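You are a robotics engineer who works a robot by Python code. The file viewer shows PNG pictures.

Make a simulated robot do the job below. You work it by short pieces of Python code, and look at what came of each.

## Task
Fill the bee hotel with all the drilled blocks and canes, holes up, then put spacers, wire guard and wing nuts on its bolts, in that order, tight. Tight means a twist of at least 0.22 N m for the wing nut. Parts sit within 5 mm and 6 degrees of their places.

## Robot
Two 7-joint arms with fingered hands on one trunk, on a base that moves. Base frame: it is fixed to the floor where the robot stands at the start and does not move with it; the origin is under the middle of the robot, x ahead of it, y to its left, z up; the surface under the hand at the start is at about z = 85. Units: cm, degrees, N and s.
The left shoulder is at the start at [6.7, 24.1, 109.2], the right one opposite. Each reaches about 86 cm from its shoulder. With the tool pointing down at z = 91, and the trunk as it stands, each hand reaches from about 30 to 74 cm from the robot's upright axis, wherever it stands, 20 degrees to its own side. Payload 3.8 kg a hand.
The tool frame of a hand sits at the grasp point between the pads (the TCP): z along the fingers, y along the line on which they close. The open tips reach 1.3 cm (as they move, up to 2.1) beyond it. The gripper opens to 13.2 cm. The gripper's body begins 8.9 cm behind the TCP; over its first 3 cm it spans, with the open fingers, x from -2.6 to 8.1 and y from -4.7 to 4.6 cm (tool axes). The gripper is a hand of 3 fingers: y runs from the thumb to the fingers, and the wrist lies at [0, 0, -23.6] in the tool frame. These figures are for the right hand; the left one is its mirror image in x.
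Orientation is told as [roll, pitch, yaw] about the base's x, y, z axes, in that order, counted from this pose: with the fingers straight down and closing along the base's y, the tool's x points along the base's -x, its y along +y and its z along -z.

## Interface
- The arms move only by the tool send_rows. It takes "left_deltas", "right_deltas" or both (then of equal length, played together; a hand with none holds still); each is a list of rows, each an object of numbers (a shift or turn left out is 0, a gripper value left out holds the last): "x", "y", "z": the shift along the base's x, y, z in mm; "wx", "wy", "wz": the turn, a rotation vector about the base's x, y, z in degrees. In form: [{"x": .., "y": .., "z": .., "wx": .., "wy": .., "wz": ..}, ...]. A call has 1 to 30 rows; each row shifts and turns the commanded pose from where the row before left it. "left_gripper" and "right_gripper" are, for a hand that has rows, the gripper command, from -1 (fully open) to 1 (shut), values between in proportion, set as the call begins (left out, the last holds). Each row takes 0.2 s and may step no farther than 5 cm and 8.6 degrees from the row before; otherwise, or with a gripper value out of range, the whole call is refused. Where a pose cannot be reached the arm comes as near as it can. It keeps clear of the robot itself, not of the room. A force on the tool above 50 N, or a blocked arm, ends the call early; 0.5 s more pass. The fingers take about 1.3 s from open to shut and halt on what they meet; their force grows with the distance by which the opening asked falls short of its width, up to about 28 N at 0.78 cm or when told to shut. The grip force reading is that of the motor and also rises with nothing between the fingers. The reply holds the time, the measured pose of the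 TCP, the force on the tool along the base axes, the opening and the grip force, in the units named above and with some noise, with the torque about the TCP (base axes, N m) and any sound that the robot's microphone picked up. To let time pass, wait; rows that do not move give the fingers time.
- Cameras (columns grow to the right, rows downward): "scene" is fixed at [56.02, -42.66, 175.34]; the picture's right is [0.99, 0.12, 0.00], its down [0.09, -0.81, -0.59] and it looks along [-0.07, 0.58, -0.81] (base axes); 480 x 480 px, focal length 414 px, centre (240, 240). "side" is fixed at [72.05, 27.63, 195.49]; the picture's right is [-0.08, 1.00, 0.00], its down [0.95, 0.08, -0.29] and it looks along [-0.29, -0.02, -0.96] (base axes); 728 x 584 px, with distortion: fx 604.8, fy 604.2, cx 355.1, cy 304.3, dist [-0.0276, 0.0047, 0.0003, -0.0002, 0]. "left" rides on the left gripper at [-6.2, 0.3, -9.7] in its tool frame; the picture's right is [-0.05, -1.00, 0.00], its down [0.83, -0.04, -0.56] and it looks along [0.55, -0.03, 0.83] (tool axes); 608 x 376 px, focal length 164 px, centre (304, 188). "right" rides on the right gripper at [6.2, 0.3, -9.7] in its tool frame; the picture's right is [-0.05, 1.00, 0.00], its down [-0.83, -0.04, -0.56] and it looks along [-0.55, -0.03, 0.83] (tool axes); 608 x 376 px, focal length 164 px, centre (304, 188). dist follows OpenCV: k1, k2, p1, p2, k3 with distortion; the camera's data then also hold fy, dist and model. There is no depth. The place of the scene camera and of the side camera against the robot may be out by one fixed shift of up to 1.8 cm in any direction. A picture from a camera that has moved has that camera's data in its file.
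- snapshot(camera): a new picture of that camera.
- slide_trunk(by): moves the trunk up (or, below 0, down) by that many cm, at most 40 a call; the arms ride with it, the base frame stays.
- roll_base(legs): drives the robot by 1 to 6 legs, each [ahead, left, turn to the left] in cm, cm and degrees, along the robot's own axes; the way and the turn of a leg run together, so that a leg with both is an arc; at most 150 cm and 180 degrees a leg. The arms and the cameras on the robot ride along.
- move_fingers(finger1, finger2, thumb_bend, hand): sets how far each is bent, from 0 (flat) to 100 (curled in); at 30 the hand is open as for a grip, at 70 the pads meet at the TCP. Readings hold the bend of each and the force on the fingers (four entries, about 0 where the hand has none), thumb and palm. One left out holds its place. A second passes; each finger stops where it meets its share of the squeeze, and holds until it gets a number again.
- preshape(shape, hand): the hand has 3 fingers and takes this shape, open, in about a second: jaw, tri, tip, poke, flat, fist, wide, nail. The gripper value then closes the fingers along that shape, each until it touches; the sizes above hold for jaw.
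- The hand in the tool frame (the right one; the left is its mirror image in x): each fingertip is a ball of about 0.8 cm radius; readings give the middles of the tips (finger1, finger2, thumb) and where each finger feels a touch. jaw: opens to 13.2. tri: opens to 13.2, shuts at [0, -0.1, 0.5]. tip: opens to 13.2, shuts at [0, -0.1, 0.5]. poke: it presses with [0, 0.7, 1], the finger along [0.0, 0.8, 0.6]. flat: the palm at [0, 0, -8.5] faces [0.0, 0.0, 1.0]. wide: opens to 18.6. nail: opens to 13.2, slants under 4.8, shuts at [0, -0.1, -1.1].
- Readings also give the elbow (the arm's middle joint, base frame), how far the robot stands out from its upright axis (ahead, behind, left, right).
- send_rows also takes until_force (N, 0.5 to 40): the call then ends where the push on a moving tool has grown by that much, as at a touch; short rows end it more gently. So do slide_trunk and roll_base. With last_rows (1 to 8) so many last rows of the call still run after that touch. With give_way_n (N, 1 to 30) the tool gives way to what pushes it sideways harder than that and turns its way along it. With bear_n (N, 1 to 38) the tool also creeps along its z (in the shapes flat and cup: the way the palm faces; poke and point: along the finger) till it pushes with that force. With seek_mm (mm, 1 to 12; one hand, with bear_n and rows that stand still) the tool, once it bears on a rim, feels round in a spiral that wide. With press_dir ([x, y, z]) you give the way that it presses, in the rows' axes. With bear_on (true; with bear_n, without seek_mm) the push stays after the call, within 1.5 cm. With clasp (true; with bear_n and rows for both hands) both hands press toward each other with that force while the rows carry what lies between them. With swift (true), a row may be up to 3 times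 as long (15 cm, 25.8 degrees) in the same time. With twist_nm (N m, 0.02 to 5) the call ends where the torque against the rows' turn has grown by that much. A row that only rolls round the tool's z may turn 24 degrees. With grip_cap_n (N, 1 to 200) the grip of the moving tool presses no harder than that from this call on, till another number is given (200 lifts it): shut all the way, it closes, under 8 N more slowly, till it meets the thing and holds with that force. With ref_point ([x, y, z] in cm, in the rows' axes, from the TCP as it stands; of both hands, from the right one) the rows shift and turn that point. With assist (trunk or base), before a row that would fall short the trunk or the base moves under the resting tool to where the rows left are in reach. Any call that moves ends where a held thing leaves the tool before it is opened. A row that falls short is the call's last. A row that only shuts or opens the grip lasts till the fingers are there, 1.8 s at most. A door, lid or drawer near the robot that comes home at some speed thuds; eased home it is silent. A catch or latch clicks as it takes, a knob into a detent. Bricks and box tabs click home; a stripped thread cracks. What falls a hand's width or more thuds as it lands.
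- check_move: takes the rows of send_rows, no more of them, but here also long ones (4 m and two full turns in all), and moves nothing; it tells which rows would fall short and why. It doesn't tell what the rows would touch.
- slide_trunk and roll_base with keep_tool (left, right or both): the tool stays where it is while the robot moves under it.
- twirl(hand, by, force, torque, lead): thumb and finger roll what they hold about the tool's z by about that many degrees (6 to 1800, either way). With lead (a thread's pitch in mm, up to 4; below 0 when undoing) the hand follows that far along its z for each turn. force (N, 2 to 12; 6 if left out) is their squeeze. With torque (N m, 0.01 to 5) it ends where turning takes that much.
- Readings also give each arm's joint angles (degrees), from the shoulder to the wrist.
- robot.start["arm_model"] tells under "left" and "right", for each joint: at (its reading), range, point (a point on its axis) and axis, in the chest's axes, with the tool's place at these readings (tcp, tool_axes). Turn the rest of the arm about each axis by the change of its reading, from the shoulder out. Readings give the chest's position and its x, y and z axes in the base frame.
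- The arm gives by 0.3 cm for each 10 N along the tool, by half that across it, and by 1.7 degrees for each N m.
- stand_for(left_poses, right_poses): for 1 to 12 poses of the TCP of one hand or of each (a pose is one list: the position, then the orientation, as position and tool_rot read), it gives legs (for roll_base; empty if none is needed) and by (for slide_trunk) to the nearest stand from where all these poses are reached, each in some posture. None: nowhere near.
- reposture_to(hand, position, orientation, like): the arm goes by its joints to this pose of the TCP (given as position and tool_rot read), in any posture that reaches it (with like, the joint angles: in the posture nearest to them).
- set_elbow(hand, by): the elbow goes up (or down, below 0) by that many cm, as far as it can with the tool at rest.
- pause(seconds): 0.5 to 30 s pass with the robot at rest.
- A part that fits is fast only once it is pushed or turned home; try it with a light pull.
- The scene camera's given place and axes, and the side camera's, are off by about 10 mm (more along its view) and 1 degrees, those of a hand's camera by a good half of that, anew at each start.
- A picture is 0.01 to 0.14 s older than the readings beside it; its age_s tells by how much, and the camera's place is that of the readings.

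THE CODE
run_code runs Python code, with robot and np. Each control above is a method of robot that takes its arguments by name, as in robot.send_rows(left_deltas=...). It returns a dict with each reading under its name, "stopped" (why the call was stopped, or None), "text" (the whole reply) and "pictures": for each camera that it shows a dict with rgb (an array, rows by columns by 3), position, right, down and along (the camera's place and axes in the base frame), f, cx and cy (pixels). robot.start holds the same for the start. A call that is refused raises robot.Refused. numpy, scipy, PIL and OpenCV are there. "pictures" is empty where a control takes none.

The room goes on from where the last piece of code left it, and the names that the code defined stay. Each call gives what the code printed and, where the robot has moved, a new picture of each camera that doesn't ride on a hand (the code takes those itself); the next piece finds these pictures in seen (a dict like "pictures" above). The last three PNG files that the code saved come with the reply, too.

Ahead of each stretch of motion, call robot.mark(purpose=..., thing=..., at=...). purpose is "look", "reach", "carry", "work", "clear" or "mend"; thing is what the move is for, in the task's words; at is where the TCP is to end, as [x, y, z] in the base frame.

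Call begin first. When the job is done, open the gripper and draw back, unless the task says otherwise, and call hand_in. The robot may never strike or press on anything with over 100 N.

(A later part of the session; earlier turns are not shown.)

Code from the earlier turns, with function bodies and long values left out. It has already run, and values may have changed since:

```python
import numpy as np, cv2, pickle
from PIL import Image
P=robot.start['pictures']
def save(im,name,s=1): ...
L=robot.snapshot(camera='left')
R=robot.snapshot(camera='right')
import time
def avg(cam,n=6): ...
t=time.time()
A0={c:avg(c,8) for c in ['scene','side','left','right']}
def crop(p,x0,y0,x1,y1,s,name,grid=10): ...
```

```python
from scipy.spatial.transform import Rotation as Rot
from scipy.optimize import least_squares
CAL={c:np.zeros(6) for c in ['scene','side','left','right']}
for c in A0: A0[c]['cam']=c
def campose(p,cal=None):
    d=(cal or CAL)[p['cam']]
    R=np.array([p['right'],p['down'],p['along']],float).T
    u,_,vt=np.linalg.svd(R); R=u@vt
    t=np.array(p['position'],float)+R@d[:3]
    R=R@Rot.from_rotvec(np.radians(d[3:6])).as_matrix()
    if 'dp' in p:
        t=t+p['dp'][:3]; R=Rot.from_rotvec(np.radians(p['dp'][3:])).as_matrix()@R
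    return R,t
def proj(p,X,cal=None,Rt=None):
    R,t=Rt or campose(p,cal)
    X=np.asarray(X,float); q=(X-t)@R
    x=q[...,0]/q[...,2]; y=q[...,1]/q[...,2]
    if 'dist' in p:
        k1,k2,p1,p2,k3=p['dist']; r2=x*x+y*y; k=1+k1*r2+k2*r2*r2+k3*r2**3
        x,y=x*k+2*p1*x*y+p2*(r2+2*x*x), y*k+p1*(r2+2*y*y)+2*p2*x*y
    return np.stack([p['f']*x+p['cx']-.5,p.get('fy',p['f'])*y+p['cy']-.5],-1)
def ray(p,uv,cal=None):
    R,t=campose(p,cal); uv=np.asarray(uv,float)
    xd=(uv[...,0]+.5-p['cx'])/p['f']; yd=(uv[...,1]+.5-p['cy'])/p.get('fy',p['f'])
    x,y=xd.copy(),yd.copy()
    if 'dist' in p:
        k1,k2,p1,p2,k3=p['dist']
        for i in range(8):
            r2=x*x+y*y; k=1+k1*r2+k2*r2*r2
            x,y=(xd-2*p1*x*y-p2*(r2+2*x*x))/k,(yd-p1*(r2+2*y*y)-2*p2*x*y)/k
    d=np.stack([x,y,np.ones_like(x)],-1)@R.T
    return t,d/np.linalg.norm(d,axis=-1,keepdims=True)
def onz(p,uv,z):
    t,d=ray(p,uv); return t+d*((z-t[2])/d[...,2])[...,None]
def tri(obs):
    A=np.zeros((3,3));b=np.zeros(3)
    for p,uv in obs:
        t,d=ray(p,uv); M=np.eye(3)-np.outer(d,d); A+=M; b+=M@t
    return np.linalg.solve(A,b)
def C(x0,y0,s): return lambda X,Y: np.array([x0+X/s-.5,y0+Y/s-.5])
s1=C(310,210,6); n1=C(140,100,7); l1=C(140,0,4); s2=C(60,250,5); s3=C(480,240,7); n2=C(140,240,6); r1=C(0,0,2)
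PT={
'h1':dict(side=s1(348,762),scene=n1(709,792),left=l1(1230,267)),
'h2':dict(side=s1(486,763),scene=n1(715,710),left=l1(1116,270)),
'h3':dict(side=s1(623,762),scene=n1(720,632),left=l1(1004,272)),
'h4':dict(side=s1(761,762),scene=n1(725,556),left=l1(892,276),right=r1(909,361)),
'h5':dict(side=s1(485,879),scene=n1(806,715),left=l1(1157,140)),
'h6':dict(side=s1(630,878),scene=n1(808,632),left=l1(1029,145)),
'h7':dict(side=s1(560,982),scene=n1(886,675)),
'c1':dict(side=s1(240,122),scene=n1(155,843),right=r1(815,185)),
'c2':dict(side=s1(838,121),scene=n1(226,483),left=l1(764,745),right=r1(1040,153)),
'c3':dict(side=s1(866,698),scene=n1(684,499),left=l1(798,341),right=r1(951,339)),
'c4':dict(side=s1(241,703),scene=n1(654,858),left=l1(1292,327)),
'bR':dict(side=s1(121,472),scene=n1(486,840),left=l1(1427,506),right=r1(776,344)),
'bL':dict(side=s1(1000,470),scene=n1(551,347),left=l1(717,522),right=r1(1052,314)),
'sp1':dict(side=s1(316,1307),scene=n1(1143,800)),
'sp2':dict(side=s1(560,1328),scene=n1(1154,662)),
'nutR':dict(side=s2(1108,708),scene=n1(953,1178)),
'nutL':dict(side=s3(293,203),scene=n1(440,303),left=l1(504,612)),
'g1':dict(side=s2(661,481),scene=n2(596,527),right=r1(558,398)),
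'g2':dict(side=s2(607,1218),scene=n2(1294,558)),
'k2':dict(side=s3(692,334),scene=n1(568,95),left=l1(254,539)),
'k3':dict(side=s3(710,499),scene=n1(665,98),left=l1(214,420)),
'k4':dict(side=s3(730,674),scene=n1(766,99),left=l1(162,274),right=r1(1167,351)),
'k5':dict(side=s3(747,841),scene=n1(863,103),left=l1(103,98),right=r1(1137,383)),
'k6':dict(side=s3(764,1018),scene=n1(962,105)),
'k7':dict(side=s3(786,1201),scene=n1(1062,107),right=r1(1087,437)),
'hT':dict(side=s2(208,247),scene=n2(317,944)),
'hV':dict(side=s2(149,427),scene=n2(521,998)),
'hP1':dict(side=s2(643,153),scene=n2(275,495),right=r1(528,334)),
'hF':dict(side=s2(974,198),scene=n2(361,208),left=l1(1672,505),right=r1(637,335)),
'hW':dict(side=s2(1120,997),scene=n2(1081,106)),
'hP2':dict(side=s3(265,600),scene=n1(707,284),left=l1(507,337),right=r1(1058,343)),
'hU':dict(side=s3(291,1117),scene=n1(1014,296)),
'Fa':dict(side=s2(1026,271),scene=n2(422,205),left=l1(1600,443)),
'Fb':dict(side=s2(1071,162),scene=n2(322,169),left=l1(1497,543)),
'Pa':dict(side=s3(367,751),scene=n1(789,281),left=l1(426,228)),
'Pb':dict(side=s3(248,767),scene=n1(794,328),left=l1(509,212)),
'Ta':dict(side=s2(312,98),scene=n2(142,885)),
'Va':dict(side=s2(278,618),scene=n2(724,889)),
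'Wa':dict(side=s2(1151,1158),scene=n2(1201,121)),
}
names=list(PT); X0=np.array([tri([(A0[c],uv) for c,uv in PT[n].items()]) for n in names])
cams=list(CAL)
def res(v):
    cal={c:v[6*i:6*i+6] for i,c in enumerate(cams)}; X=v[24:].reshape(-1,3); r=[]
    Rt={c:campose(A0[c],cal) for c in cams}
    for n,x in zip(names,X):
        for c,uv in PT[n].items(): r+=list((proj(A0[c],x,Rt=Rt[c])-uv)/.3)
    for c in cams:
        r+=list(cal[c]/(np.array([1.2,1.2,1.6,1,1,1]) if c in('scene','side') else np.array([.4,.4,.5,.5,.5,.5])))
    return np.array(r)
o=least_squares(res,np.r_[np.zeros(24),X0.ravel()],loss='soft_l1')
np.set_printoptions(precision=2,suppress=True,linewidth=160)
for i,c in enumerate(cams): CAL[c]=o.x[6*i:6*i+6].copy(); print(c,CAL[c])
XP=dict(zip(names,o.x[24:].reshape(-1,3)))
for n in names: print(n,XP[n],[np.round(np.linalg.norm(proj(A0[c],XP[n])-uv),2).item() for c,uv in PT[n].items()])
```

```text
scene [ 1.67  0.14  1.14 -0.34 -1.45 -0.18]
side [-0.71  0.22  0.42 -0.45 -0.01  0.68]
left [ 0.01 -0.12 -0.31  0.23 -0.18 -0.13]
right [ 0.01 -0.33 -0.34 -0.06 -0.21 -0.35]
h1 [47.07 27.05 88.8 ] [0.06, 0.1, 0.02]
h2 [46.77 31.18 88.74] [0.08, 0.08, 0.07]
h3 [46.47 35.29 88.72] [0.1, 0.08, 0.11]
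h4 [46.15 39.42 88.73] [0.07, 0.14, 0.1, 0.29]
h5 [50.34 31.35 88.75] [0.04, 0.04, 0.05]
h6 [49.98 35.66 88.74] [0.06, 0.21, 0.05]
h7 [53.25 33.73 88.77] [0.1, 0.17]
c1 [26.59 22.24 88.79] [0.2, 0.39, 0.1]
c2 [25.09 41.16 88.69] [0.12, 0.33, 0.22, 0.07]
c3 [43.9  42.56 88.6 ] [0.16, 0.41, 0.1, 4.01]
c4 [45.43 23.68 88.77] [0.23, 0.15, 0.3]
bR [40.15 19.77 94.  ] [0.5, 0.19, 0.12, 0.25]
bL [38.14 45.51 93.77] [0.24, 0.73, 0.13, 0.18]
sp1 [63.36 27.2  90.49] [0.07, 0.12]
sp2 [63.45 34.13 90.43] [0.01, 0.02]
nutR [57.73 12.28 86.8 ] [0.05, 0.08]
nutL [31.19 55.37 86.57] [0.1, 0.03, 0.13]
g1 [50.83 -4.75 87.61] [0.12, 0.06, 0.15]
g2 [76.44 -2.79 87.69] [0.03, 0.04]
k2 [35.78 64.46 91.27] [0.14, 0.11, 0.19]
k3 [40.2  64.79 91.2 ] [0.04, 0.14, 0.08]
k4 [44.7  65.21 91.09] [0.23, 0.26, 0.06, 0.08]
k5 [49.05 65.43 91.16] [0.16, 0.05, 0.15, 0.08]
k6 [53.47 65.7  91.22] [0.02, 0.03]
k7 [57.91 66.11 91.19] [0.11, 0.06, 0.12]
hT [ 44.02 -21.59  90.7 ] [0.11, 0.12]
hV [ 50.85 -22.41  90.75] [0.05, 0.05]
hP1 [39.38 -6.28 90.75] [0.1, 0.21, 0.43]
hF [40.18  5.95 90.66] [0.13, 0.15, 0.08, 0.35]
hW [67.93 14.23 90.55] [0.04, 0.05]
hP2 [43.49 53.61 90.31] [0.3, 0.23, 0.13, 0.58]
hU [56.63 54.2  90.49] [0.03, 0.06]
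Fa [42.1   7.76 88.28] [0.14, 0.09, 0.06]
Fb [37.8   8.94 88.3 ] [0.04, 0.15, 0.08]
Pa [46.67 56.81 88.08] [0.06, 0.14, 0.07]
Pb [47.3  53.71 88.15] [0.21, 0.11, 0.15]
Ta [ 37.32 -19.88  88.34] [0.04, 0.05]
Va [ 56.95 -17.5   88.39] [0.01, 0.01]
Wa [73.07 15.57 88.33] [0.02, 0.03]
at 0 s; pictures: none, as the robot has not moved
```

```python
from scipy.ndimage import map_coordinates, gaussian_filter1d
SH={'T':[(0,-1),(0,0),(0,1),(-1,0),(-2,0)],'V':[(0,-1),(0,0),(0,1),(1,1),(2,1)],'P1':[(-1,0),(0,0),(1,0),(0,-1),(1,-1)],
'F':[(-1,0),(-1,-1),(0,0),(0,1),(1,0)],'W':[(-1,-1),(0,-1),(0,0),(1,0),(1,1)],'P2':[(-1,0),(0,0),(1,0),(0,1),(1,1)],'U':[(-1,0),(0,0),(1,0),(-1,1),(1,1)]}
def R2(a): a=np.radians(a); return np.array([[np.cos(a),-np.sin(a)],[np.sin(a),np.cos(a)]])
fx=tri([(A0['side'],s1(491,263)),(A0['scene'],n1(307,688)),(A0['left'],l1(988,662))]); hc=np.mean([XP[c] for c in['c1','c2','c3','c4']],0)
print(fx,hc,R2(-4.4)@(fx-hc)[:2])
def rotc(c,k):
    for i in range(k): c=(-c[1],c[0])
    return c
sols=[]
def solve(free,left,pl):
    if not left: sols.append(dict(pl)); return
    c=min(free)
    for n in left:
        for k in range(4):
            cs=[rotc(q,k) for q in SH[n]]; m=min(cs); o=(c[0]-m[0],c[1]-m[1])
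            S={(q[0]+o[0],q[1]+o[1]) for q in cs}
            if S<=free: solve(free-S,[x for x in left if x!=n],pl+[(n,(o,k))])
solve({(i,j) for i in range(6) for j in range(6)}-{(1,2)},list(SH),[])
for s in sols:
    g=[['. ']*6 for i in range(6)]
    for n,(o,k) in s.items():
        for q in SH[n]:
            r=rotc(q,k); g[r[0]+o[0]][r[1]+o[1]]=(n+' ')[:2] if q!=(0,0) else (n.lower()+' ')[:2]
    print(s); print('\n'.join(' '.join(r) for r in g))
def ortho(p,x0,x1,y0,y1,z,s=20):
    xs=np.arange(x0,x1,1/s); ys=np.arange(y0,y1,1/s)
    X=np.stack(list(np.meshgrid(xs,ys,indexing='ij'))+[np.full((len(xs),len(ys)),z)],-1)
    uv=proj(p,X).astype(np.float32)
    return np.clip(cv2.remap(p['rgb'].astype(np.float32),uv[...,0],uv[...,1],cv2.INTER_CUBIC),0,255).astype(np.uint8)
save(ortho(A0['side'],22,80,-30,72,88.3,16),'a.png')
```

```text
[30.71 30.5  88.64] [35.25 32.41 88.71] [-4.68 -1.56]
{'W': ((1, 1), 0), 'V': ((0, 2), 0), 'P1': ((1, 4), 2), 'T': ((3, 0), 3), 'F': ((3, 4), 3), 'P2': ((5, 1), 1), 'U': ((5, 4), 1)}
W  V  v  V  P1 P1
W  w  .  V  p1 P1
T  W  W  V  P1 F 
t  T  T  F  f  F 
T  P2 P2 U  F  U 
P2 p2 P2 U  u  U
at 0 s; pictures: a.png
```

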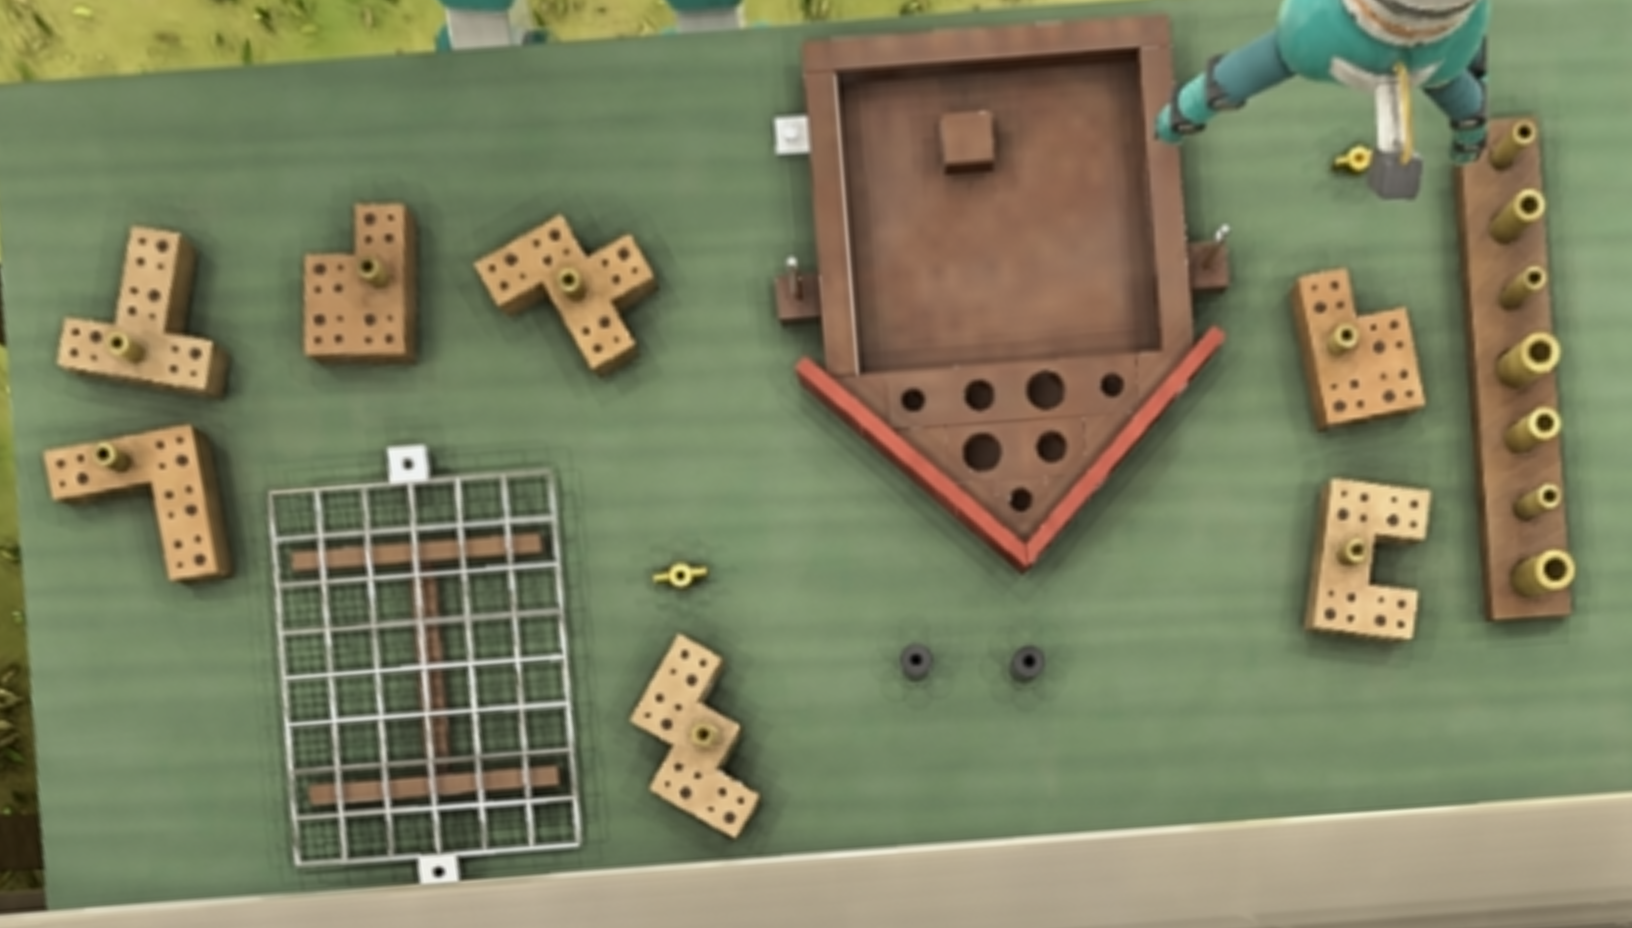

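```python
lib=r'''
import scipy.sparse as sp
def outline(cells):
    S=set(cells); E=[]
    for (i,j) in cells:
        for d in [(1,0),(-1,0),(0,1),(0,-1)]:
            if (i+d[0],j+d[1]) not in S: E.append(((i,j),d))
    return E
def place(M,key,xy,z):
    xy=np.asarray(xy,float); q=xy@R2(M[key+'.t']).T+[M[key+'.x'],M[key+'.y']]
    return np.c_[q,np.broadcast_to(z,len(q))]
_bc={}
def blocal(n):
    if n not in _bc:
        c=[];d=[];s=[]
        for (cc,dd) in outline(SH[n]):
            for u in (-.3,-.1,.1,.3): c.append(cc); d.append(dd); s.append(u)
        c=np.array(c,float); d=np.array(d,float); s=np.array(s); t=np.c_[-d[:,1],d[:,0]]
        hc=np.array([cc for cc in SH[n] if cc!=(0,0) for k in range(4)],float); hd=np.array([[1,1],[1,-1],[-1,1],[-1,-1]]*4,float)
        _bc[n]=(c,d,s,t,hc,hd)
    return _bc[n]
def circ(c,r,n=16):
    a=np.arange(n)*2*np.pi/n; return np.asarray(c)+r*np.c_[np.cos(a),np.sin(a)], np.c_[-np.sin(a),np.cos(a)]
def seg(a,b,n):
    a=np.array(a,float);b=np.array(b,float); u=(np.arange(n)+.5)/n
    return a+u[:,None]*(b-a), np.tile((b-a)/np.linalg.norm(b-a),(n,1))
def geo(M,g):
    """returns points, tangents (edges) or radii (blobs)"""
    kind,key=g
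    if kind in('be','bh','bk'):
        n,st=key.split('_'); c,d,s,t,hc,hd=blocal(n); p=M['p']; z=M['zb']+(M['dzf'] if st=='in' else 0)
        if kind=='be':
            return place(M,key,c*p+d*(p/2-M['e'])+t*(s*3.)[:,None],z), np.c_[t@R2(M[key+'.t']).T,np.zeros(len(t))]
        if kind=='bh': return place(M,key,hc*p+hd*M['hd'],z), np.full(len(hc),.42)
        return place(M,key,[[0,0]],z+M['kh']), np.array([.52])
    if kind=='he':
        a=M['a']; w=M['a']+M['w']; z=M['zh']; L=[]
        if key=='in': L=[seg((-a,-a+.6),(-a,a-.6),24),seg((a,-a+.6),(a,a-.6),24),seg((-a+.6,a),(a-.6,a),24),seg((-a+.6,-a),(a-.6,-a),24)]
        if key=='out': L=[seg((-w,-w+.6),(-w,w-.6),20),seg((-w+.6,w),(-7.5,w),3),seg((-4,w),(2,w),6),seg((-4,-w),(2,-w),6)]
        if key=='fix':
            c=np.array([-1.5,-.5])*M['p']; h=M['fh']; z=M['zf']
            L=[seg(c+(sx*h,-1.1),c+(sx*h,1.1),5) for sx in(1,-1)]+[seg(c+(-1.1,sx*h),c+(1.1,sx*h),5) for sx in(1,-1)]
        if key[0]=='h': L=[circ((M[key+'.u'],M[key+'.v']),M[key+'.r'],20)]
        P=np.vstack([l[0] for l in L]); T=np.vstack([l[1] for l in L])
        return place(M,'H',P,z), np.c_[T@R2(M['H.t']).T,np.zeros(len(T))]
    if kind=='ce':
        P,T=circ((M[key+'.x'],M[key+'.y']),M[key+'.r'],20); return np.c_[P,np.full(20,M['zk'])],np.c_[T,np.zeros(20)]
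    if kind=='cb': return np.array([[M[key+'.x'],M[key+'.y'],M['zk']]]),np.array([M[key+'.r']*.8])
    if kind=='pt': return np.array([[M[key+'.x'],M[key+'.y'],M[key+'.z']]]),np.array([M.get(key+'.br',.5)])
def samp(im,uv):
    return np.stack([map_coordinates(im[...,k],[uv[...,1],uv[...,0]],order=3,prefilter=True,mode='nearest') for k in range(3)],-1)
def handmask(p):
    im=p['rgb']; m=((im[...,2]>im[...,0]+12)&(im[...,1]>im[...,0]+12)&(im[...,2]>.82*im[...,1])).astype(np.uint8)
    m=cv2.morphologyEx(m,cv2.MORPH_OPEN,np.ones((3,3),np.uint8))
    k=21 if p['cam'] in('left','right') else 9
    m=cv2.morphologyEx(m,cv2.MORPH_CLOSE,np.ones((k,k),np.uint8))
    m=cv2.dilate(m,np.ones((9,9),np.uint8))
    if 'ex' in p:
        for (x0,y0,x1,y1) in p['ex']: m[y0:y1,x0:x1]=1
    return m>0
def ok_uv(p,uv,b=5):
    if 'mask' not in p: p['mask']=handmask(p)
    H,W=p['mask'].shape; k=(uv[:,0]>b)&(uv[:,0]<W-1-b)&(uv[:,1]>b)&(uv[:,1]<H-1-b)
    k[k]=~p['mask'][np.round(uv[k,1]).astype(int),np.round(uv[k,0]).astype(int)]
    return k
def meas_edge(p,X,T,rng=2.0,thr=7):
    R,t=campose(p); uv=proj(p,X); d=proj(p,X+.02*T)-uv; d/=np.linalg.norm(d,axis=1,keepdims=True); n=np.c_[-d[:,1],d[:,0]]
    k=ok_uv(p,uv)&(((X-t)@R)[:,2]>2); idx=np.where(k)[0]
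    if len(idx)==0: return idx,np.zeros((0,2)),np.zeros((0,2))
    s=np.arange(-rng-1.5,rng+1.51,.125)
    pr=np.mean([samp(p['rgb'],uv[idx,None]+s[None,:,None]*n[idx,None]+o*d[idx,None]) for o in(-.7,0,.7)],0)
    g=np.linalg.norm(gaussian_filter1d(pr,4,axis=1,order=1,mode='nearest'),axis=2)*8
    w=np.exp(-.5*(s/(rng*1.3))**2)
    pk=np.zeros_like(g,bool); pk[:,1:-1]=(g[:,1:-1]>g[:,:-2])&(g[:,1:-1]>=g[:,2:]); pk[:,np.abs(s)>rng]=False
    j=np.argmax(np.where(pk,g*w,0),1); j=np.clip(j,1,len(s)-2); r=np.arange(len(idx))
    a,b,c=g[r,j-1],g[r,j],g[r,j+1]; off=s[j]+.125*.5*(a-c)/(a-2*b+c-1e-9)
    good=pk[r,j]&(b>thr)
    return idx[good],(uv[idx]+off[:,None]*n[idx])[good],n[idx][good]
def meas_blob(p,X,Rr,bright=False):
    R,t=campose(p); uv=proj(p,X); k=ok_uv(p,uv)&(((X-t)@R)[:,2]>2); I=[];U=[]
    gray=p['rgb'][...,0]*.6+p['rgb'][...,1]*.4
    for i in np.where(k)[0]:
        J=np.c_[proj(p,X[i]+[.01,0,0])-uv[i],proj(p,X[i]+[0,.01,0])-uv[i]]*100
        Sg=J@J.T*Rr[i]**2+np.eye(2)*.7; Si=np.linalg.inv(Sg); c=uv[i].copy(); h=int(np.sqrt(Sg.max())*1.6+4)
        x0,y0=int(c[0])-h,int(c[1])-h
        if x0<0 or y0<0 or x0+2*h+1>gray.shape[1] or y0+2*h+1>gray.shape[0]: continue
        yy,xx=np.mgrid[y0:y0+2*h+1,x0:x0+2*h+1]; G=gray[yy,xx]; good=True
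        for it in range(8):
            D=np.stack([xx-c[0],yy-c[1]],-1); m=np.sqrt(np.einsum('...i,ij,...j',D,Si,D))
            ring=(m>.7)&(m<1.15)
            if ring.sum()<3 or (m<.9).sum()<2: good=False;break
            bg=np.percentile(G[ring],60); mn=G[m<.9].min()
            if bg-mn<18: good=False;break
            w=np.clip((bg-G)/(bg-mn)-.25,0,.55)*np.clip((1.1-m)/.25,0,1)
            if w.sum()<=0: good=False;break
            c=np.array([(w*xx).sum(),(w*yy).sum()])/w.sum()
        if good: I.append(i);U.append(c)
    return np.array(I,int),np.array(U).reshape(-1,2)
def measure(p,rng=2.0,blobs=True):
    p['obs']=[]
    for g in p['groups']:
        X,T=geo(M,g)
        if T.ndim==2:
            i,uv,n=meas_edge(p,X,T,rng)
            if len(i): p['obs'].append((g,i,uv,n,.45))
        elif blobs:
            i,uv=meas_blob(p,X,T)
            if len(i): p['obs'].append((g,np.r_[i,i],np.r_[uv,uv],np.r_[np.tile([1.,0],(len(i),1)),np.tile([0,1.],(len(i),1))],.2))
    for key,uv,sg in p.get('man',[]):
        p['obs'].append((('pt',key),np.array([0,0]),np.array([uv,uv]),np.eye(2),sg))
PRI={}
class Track(dict):
    def __init__(s,d): super().__init__(d); s.used=set()
    def __getitem__(s,k): s.used.add(k); return super().__getitem__(k)
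def fit(pics,free=None,cams=('scene','side','left','right'),dp=True,iters=6,verbose=True):
    groups=sorted({o[0] for p in pics for o in p['obs']}); dep={}
    for g in groups:
        tr=Track(M); geo(tr,g); dep[g]=tr.used
    keys=sorted({k for g in groups for k in dep[g] if (free is None or free(k))})
    cams=[c for c in cams if any(p['cam']==c for p in pics)]
    hp=[p for p in pics if p['cam'] in('left','right')] if dp else []
    for p in hp: p.setdefault('dp',np.zeros(6))
    ki={k:i for i,k in enumerate(keys)}; ci={c:len(keys)+6*i for i,c in enumerate(cams)}; o0=len(keys)+6*len(cams); pi={id(p):o0+6*i for i,p in enumerate(hp)}; N=o0+6*len(hp)
    for it in range(iters):
        G={g:geo(M,g)[0] for g in groups}; dG={}
        for g in groups:
            dG[g]={}
            for k in dep[g]:
                if k in ki:
                    m=dict(M); m[k]+=1e-4; dG[g][k]=(geo(m,g)[0]-G[g])/1e-4
        H=np.zeros((N,N)); b=np.zeros(N)
        for p in pics:
            if not p['obs']: continue
            X=np.vstack([G[o[0]][o[1]] for o in p['obs']]); uv=np.vstack([o[2] for o in p['obs']]); n=np.vstack([o[3] for o in p['obs']]); sg=np.concatenate([np.full(len(o[1]),o[4]) for o in p['obs']])
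            f=lambda X,cal=None,q=p:((proj(q,X,cal)-uv)*n).sum(1)
            r=f(X); JX=np.stack([(f(X+e*1e-4)-r)/1e-4 for e in np.eye(3)],1); J=np.zeros((len(r),N)); a=0
            for o in p['obs']:
                sl=slice(a,a+len(o[1])); a+=len(o[1])
                for k,d in dG[o[0]].items(): J[sl,ki[k]]=(JX[sl]*d[o[1]]).sum(1)
            if p['cam'] in ci:
                for j in range(6):
                    cal={p['cam']:CAL[p['cam']]+np.eye(6)[j]*1e-4}; J[:,ci[p['cam']]+j]=(f(X,cal)-r)/1e-4
            if id(p) in pi:
                for j in range(6):
                    q=dict(p); q['dp']=p['dp']+np.eye(6)[j]*1e-4; J[:,pi[id(p)]+j]=(f(X,None,q)-r)/1e-4
            w=1/sg**2/(1+(r/sg/1.2)**2); H+=J.T@(J*w[:,None]); b+=J.T@(w*r); p['r']=r
        def pri(i,v,s): H[i,i]+=1/s**2; b[i]+=v/s**2
        for k in keys:
            if k in PRI: pri(ki[k],M[k]-PRI[k][0],PRI[k][1])
            else: pri(ki[k],0,20 if k.endswith('.t') else 3)
        for c in cams:
            S=[1.2,1.2,1.6,1,1,1] if c in('scene','side') else [.4,.4,.5,.5,.5,.5]
            for j in range(6): pri(ci[c]+j,CAL[c][j],S[j])
        for p in hp:
            for j in range(6): pri(pi[id(p)]+j,p['dp'][j],DPS[j])
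        Hi=np.linalg.inv(H); d=-Hi@b
        for k in keys: M[k]+=d[ki[k]]
        for c in cams: CAL[c]=CAL[c]+d[ci[c]:ci[c]+6]
        for p in hp: p['dp']=p['dp']+d[pi[id(p)]:pi[id(p)]+6]
    sd=np.sqrt(np.diag(Hi)); SD.update({k:sd[ki[k]] for k in keys})
    if verbose:
        for c in cams: print(c,CAL[c],'+-',sd[ci[c]:ci[c]+6])
        print('med res',[(p['cam'][:2],len(p['r']),round(float(np.median(np.abs(p['r']))),2)) for p in pics if p['obs']][-8:])
SD={}; DPS=[.03,.03,.03,.08,.08,.08]
def overlay(p,box=None,s=4,name='o.png',groups=None,extra=None):
    H,W=p['rgb'].shape[:2]; x0,y0,x1,y1=box or (0,0,W,H); im=crop(p,x0,y0,x1,y1,s,None,20 if s<4 else 10)
    def dot(uv,col,r=1):
        for u in uv:
            if np.all(np.abs(u)<3000): cv2.circle(im,(int((u[0]-x0+.5)*s),int((u[1]-y0+.5)*s)),r,col,-1)
    for g in (groups if groups is not None else p.get('groups',[])): dot(proj(p,geo(M,g)[0]),(0,255,255))
    if extra is not None: dot(proj(p,np.array(extra,float).reshape(-1,3)),(255,0,255),1)
    if name: Image.fromarray(im).save(name)
    return im
def show(*pre):
    for q in pre: print(q,{k[len(q):]:round(float(v),2) for k,v in M.items() if k.startswith(q)})
'''
exec(lib)
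M={'p':3.1,'e':.08,'zb':88.3,'dzf':.6,'hd':.62,'kh':2.4,'a':9.46,'w':1.8,'zh':88.74,'zf':88.7,'fh':1.48,'H.x':35.25,'H.y':32.41,'H.t':4.4,'zk':91.2}
for n,t in dict(T=-9,V=13,P1=1,F=31,W=-27,P2=13,U=-6).items():
    M[n+'_0.x'],M[n+'_0.y']=XP['h'+n][:2]; M[n+'_0.t']=t
for i,r in zip(range(1,8),[.7,.95,1.2,.7,1.2,.95,.7]):
    M[f'h{i}.u'],M[f'h{i}.v']=R2(-4.4)@(XP[f'h{i}'][:2]-[35.25,32.41]); M[f'h{i}.r']=r
XP['k1']=onz(A0['side'],s3(676,173),91.25)
for i,r in zip(range(1,8),[.6,.85,.6,1.1,.85,.6,1.1]):
    M[f'k{i}.x'],M[f'k{i}.y']=XP[f'k{i}'][:2]; M[f'k{i}.r']=r
for n in ['bR','bL','sp1','sp2','nutR','nutL','g1','g2']:
    M[n+'.x'],M[n+'.y'],M[n+'.z']=XP[n]
def BG(n,st='0'): return [(k,n+'_'+st) for k in('be','bh','bk')]
HG=[('he','in'),('he','out'),('he','fix')]; HH=[('he',f'h{i}') for i in range(1,8)]
def KG(*I): return [(k,f'k{i}') for i in I for k in('ce','cb')]
allb=sum([BG(n) for n in SH],[])
A0['side']['groups']=allb+HG+HH+KG(1,2,3,4,5,6,7)+[('pt',n) for n in['sp1','sp2','g1','g2']]
A0['scene']['groups']=allb+HG+HH+KG(2,3,4,5,6,7)+[('pt',n) for n in['sp1','sp2','g1','g2']]
A0['left']['groups']=BG('P2')+BG('F')+HG+HH+KG(2,3,4,5)
A0['right']['groups']=BG('P1')+BG('F')+BG('T')[:2]+HG
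for c in A0: A0[c]['man']=[(n,PT[n][c],.4) for n in['bR','bL','nutR','nutL'] if c in PT[n]]
PICS=list(A0.values())
for rng,bl in[(3,False),(2,False),(1.5,True),(1.2,True)]:
    for p in PICS: measure(p,rng,bl)
    fit(PICS,verbose=rng<1.3)
print({k:round(float(v),3) for k,v in M.items() if '.' not in k})
show(*[n+'_0.' for n in SH],'H.',*[f'h{i}.' for i in range(1,8)],*[f'k{i}.' for i in range(1,8)],'bR','bL','sp','g','nut')
overlay(A0['side'],(60,210,610,500),3,'a.png');overlay(A0['left'],(140,0,608,210),4,'b.png');overlay(A0['right'],(180,50,608,270),4,'c.png')
```

```text
scene [ 1.59  0.48  1.27 -0.07 -1.44 -0.17] +- [0.42 0.33 0.69 0.04 0.16 0.22]
side [-0.77  0.74  0.44 -0.14  0.07  0.64] +- [0.31 0.31 0.68 0.08 0.09 0.26]
left [ 0.06 -0.06 -0.46  0.15 -0.41 -0.24] +- [0.3  0.29 0.3  0.11 0.17 0.23]
right [ 0.08 -0.43 -0.32 -0.02 -0.1  -0.24] +- [0.3  0.29 0.3  0.14 0.17 0.23]
med res [('sc', 988, 0.15), ('si', 1015, 0.11), ('le', 505, 0.13), ('ri', 366, 0.13)]
{'p': 3.144, 'e': 0.036, 'zb': 88.32, 'dzf': 0.6, 'hd': 0.627, 'kh': 2.383, 'a': 9.489, 'w': 1.949, 'zh': 88.898, 'zf': 88.893, 'fh': 1.547, 'zk': 91.48}
T_0. {'x': 43.96, 'y': -21.46, 't': -9.32}
V_0. {'x': 50.79, 'y': -22.28, 't': 10.54}
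P1_0. {'x': 39.31, 'y': -6.2, 't': 0.13}
F_0. {'x': 40.1, 'y': 6.1, 't': 29.69}
W_0. {'x': 67.88, 'y': 14.29, 't': -29.49}
P2_0. {'x': 43.47, 'y': 53.65, 't': 11.34}
U_0. {'x': 56.62, 'y': 54.26, 't': -7.32}
H. {'x': 35.22, 'y': 32.48, 't': 4.36}
h1. {'u': 11.36, 'v': -6.22, 'r': 0.69}
h2. {'u': 11.38, 'v': -2.08, 'r': 0.95}
h3. {'u': 11.38, 'v': 2.05, 'r': 1.2}
h4. {'u': 11.37, 'v': 6.19, 'r': 0.71}
h5. {'u': 14.92, 'v': -2.18, 'r': 1.2}
h6. {'u': 14.91, 'v': 2.14, 'r': 0.96}
h7. {'u': 18.03, 'v': -0.01, 'r': 0.69}
k1. {'x': 31.34, 'y': 64.24, 'r': 0.34}
k2. {'x': 35.76, 'y': 64.53, 'r': 0.51}
k3. {'x': 40.19, 'y': 64.84, 'r': 0.34}
k4. {'x': 44.78, 'y': 65.46, 'r': 0.92}
k5. {'x': 49.24, 'y': 65.51, 'r': 0.72}
k6. {'x': 53.45, 'y': 65.72, 'r': 0.34}
k7. {'x': 57.89, 'y': 66.05, 'r': 0.67}
bR {'.x': 40.12, '.y': 19.86, '.z': 94.08}
bL {'.x': 38.09, '.y': 45.59, '.z': 93.85}
sp {'1.x': 63.31, '1.y': 27.31, '1.z': 90.61, '2.x': 63.39, '2.y': 34.23, '2.z': 90.51}
g {'1.x': 50.76, '1.y': -4.6, '1.z': 87.6, '2.x': 76.37, '2.y': -2.65, '2.z': 87.54}
nut {'R.x': 57.64, 'R.y': 12.41, 'R.z': 86.88, 'L.x': 31.16, 'L.y': 55.44, 'L.z': 86.85}
at 0 s; pictures: a.png, b.png, c.png
```

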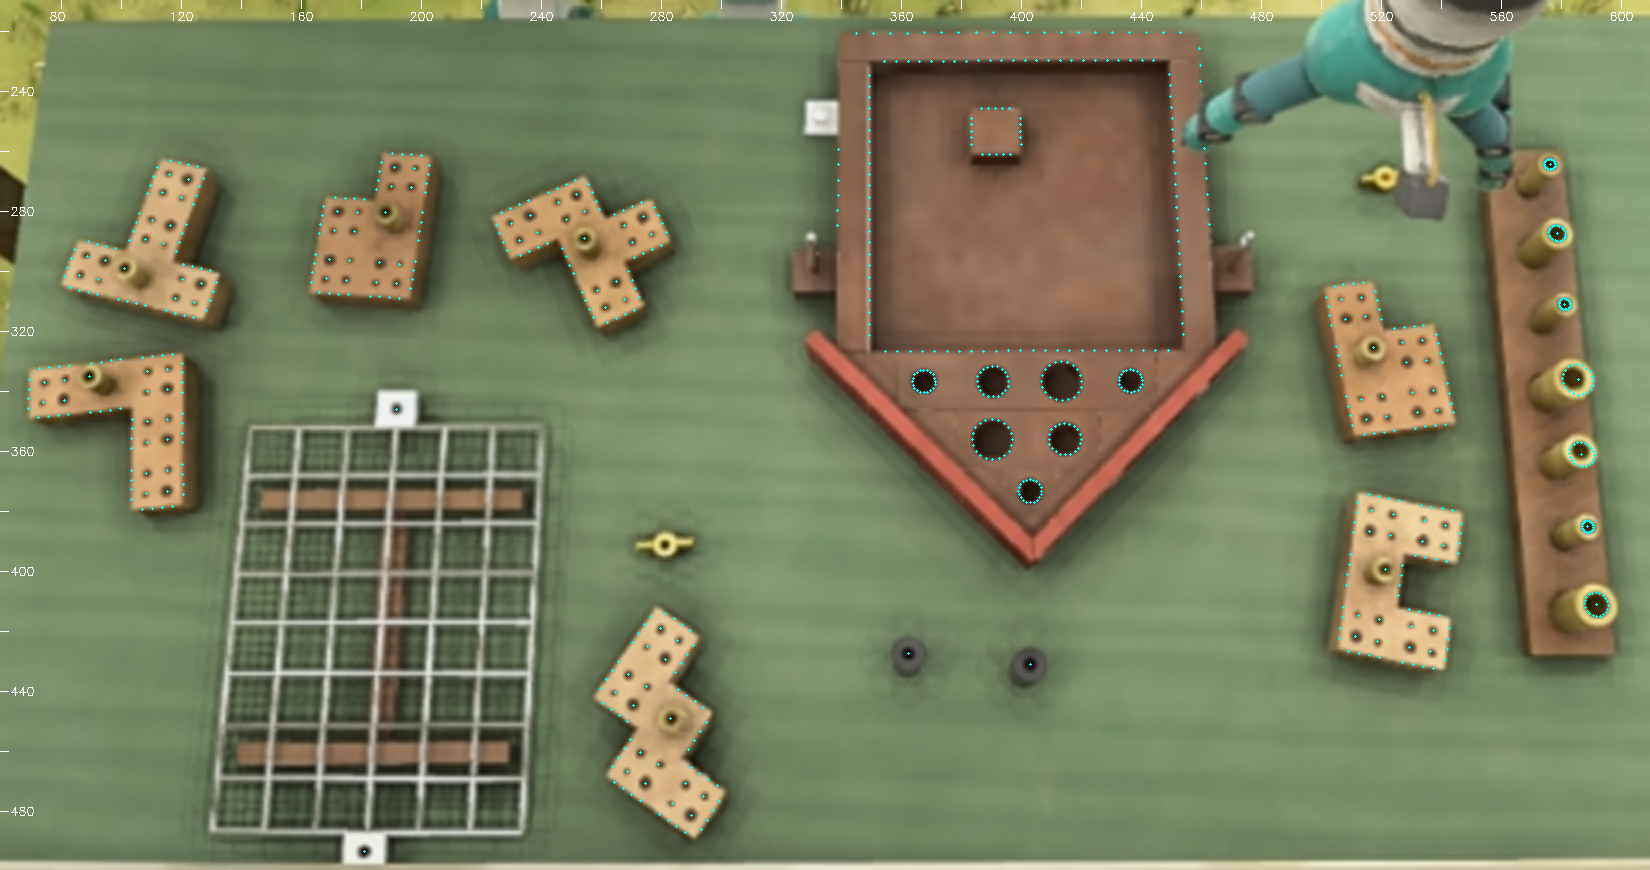

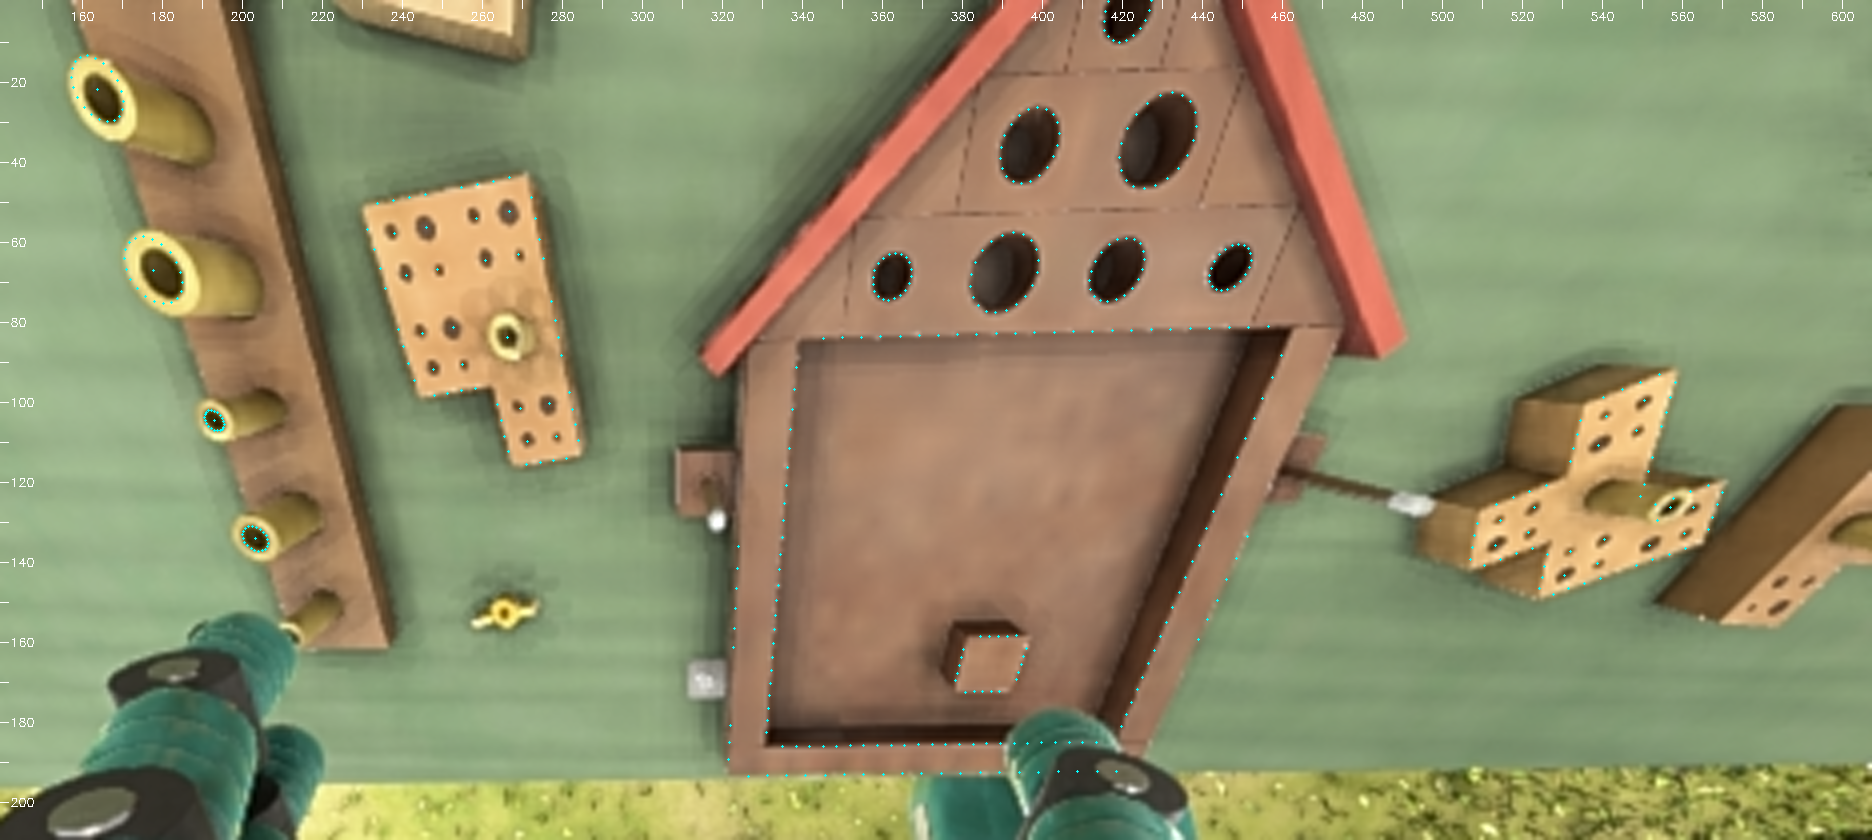

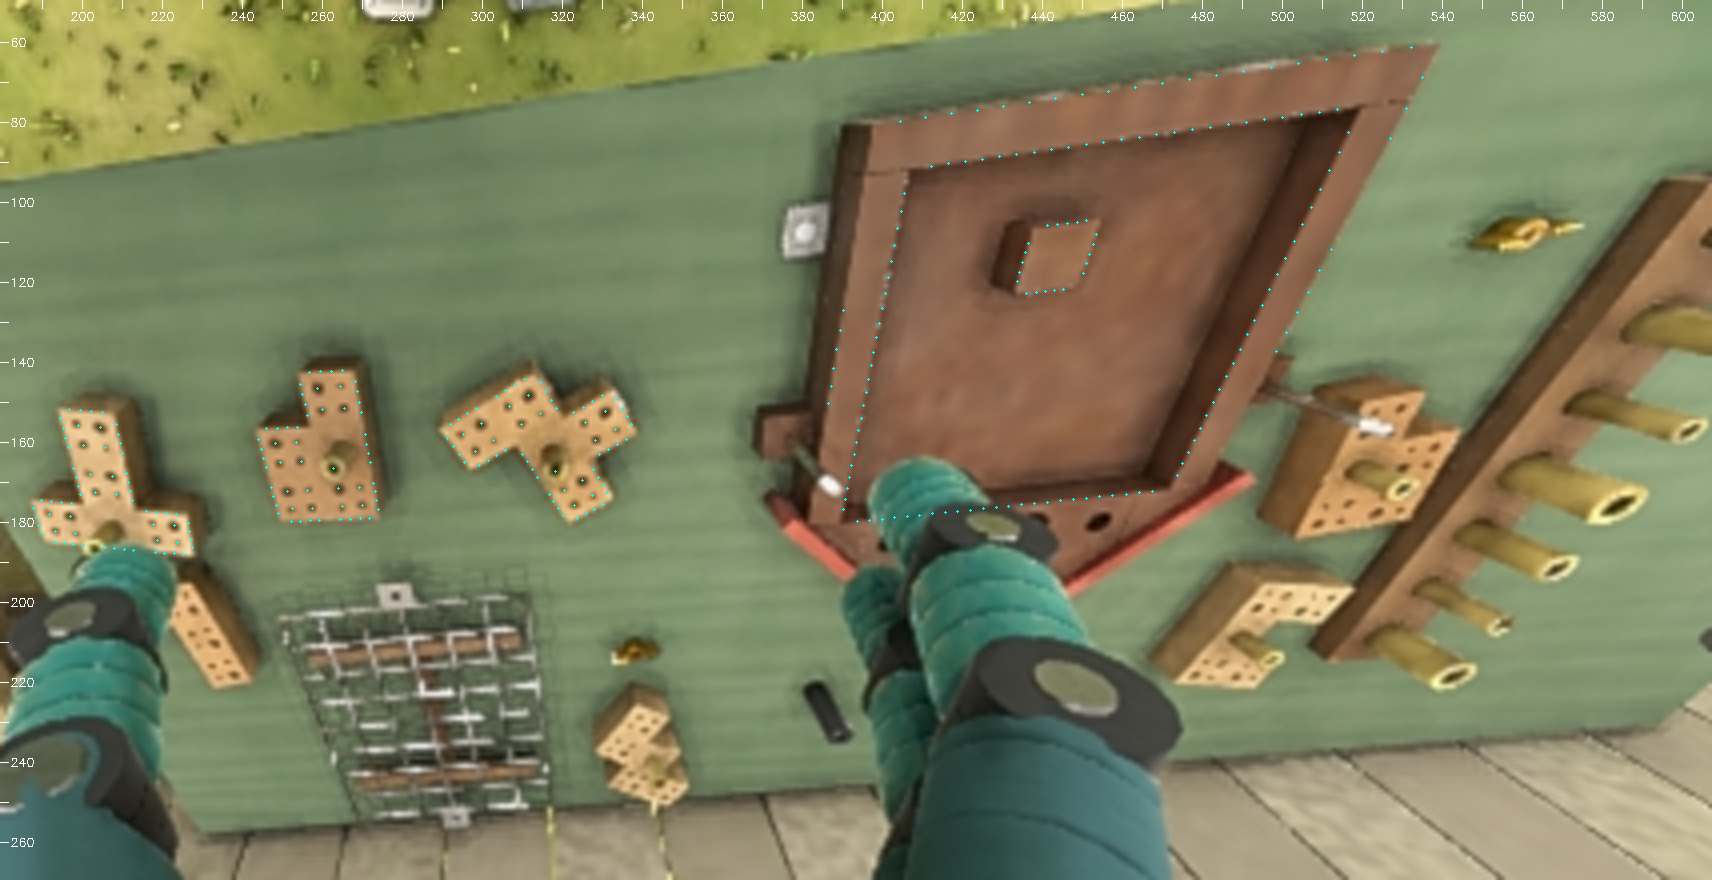

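```python
for i,r in zip(range(1,8),[.34,.51,.34,.67,.51,.34,.67]):
    M[f'k{i}.x'],M[f'k{i}.y']=XP[f'k{i}'][:2]+[-.05,.05]; M[f'k{i}.r']=r
M['zk']=91.35
lib=lib.replace("np.array([M[key+'.r']*.8])","np.array([M[key+'.r']*1.45])"); exec(lib)
for rng in[1.2,1.2]:
    for p in PICS: measure(p,rng)
    fit(PICS,verbose=False)
show(*[f'k{i}.' for i in range(1,8)]); print(M['zk'])
SOL=sols[0]
def target(n):
    (i,j),k=SOL[n]; q=R2(M['H.t'])@(np.array([i-2.5,j-2.5])*M['p'])+[M['H.x'],M['H.y']]
    return q,(M['H.t']+90*k+180)%360-180
for n in SOL: 
    q,t=target(n); print(n,np.round([M[n+'_0.x'],M[n+'_0.y']],1),q,round(t,1),'turn',round((t-M[n+'_0.t']+180)%360-180,1))
r=robot.check_move(left_deltas=[dict(x=301,y=-336,z=-100),dict(z=-90),dict(z=80),dict(x=-370,y=131,wz=34),dict(z=-70)])
print(r)
r=robot.stand_for(right_poses=[[44,-21.5,90,0,0,0],[50.8,-22.3,90,0,0,0],[67.9,14.3,90,0,0,0],[27.5,30.3,90,0,0,0],[30.2,36.8,90,0,0,0],[36.4,37.3,90,0,0,0]],left_poses=[[58,66,90,0,0,0],[31,64,90,0,0,0],[43,28,90,0,0,0]])
print(r)
r=robot.stand_for(right_poses=[[44,-21.5,90,0,0,0],[50.8,-22.3,90,0,0,0],[27.5,30.3,90,0,0,0],[30.2,36.8,90,0,0,0],[36.4,37.3,90,0,0,0]],left_poses=[[58,66,90,0,0,0],[31,64,90,0,0,0],[43,28,90,0,0,0]])
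print(r)
```

```text
k1. {'x': 31.37, 'y': 64.23, 'r': 0.34}
k2. {'x': 35.8, 'y': 64.52, 'r': 0.51}
k3. {'x': 40.22, 'y': 64.82, 'r': 0.34}
k4. {'x': 44.72, 'y': 65.16, 'r': 0.68}
k5. {'x': 49.04, 'y': 65.42, 'r': 0.53}
k6. {'x': 53.48, 'y': 65.71, 'r': 0.34}
k7. {'x': 57.93, 'y': 66.04, 'r': 0.67}
91.50223603994215
W [67.9 14.3] [30.9  27.42] 4.3 turn 33.9
V [ 50.8 -22.3] [27.53 30.32] 4.3 turn -6.2
P1 [39.3 -6.2] [30.18 36.82] -175.7 turn -175.8
T [ 44.  -21.5] [37.41 24.76] -85.7 turn -76.3
F [40.1  6.1] [36.45 37.3 ] -85.7 turn -115.3
P2 [43.5 53.6] [43.44 28.37] 94.3 turn 83.0
U [56.6 54.3] [42.72 37.78] 94.3 turn 101.7
{'stopped': None, 'text': 'every row is in reach\nleft fingertips at the last pose, as now bent (base frame): [[27.8, 34.2, 90.6], [25.8, 32.9, 90.6], [35.1, 21.2, 90.7]]', 'every row is in reach': '', 'left fingertips at the last pose, as now bent (base frame)': [[27.8, 34.2, 90.6], [25.8, 32.9, 90.6], [35.1, 21.2, 90.7]], 'pictures': {}}
{'stopped': None, 'text': 'legs: [[7.5, 15.0, 0.0], [0.0, 0.0, 15.0]]\nby: 0.0', 'legs': [[7.5, 15.0, 0.0], [0.0, 0.0, 15.0]], 'by': 0.0, 'pictures': {}}
{'stopped': None, 'text': 'legs: [[7.5, 15.0, 0.0], [0.0, 0.0, -15.0]]\nby: 0.0', 'legs': [[7.5, 15.0, 0.0], [0.0, 0.0, -15.0]], 'by': 0.0, 'pictures': {}}
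at 0 s; pictures: scene, side
```

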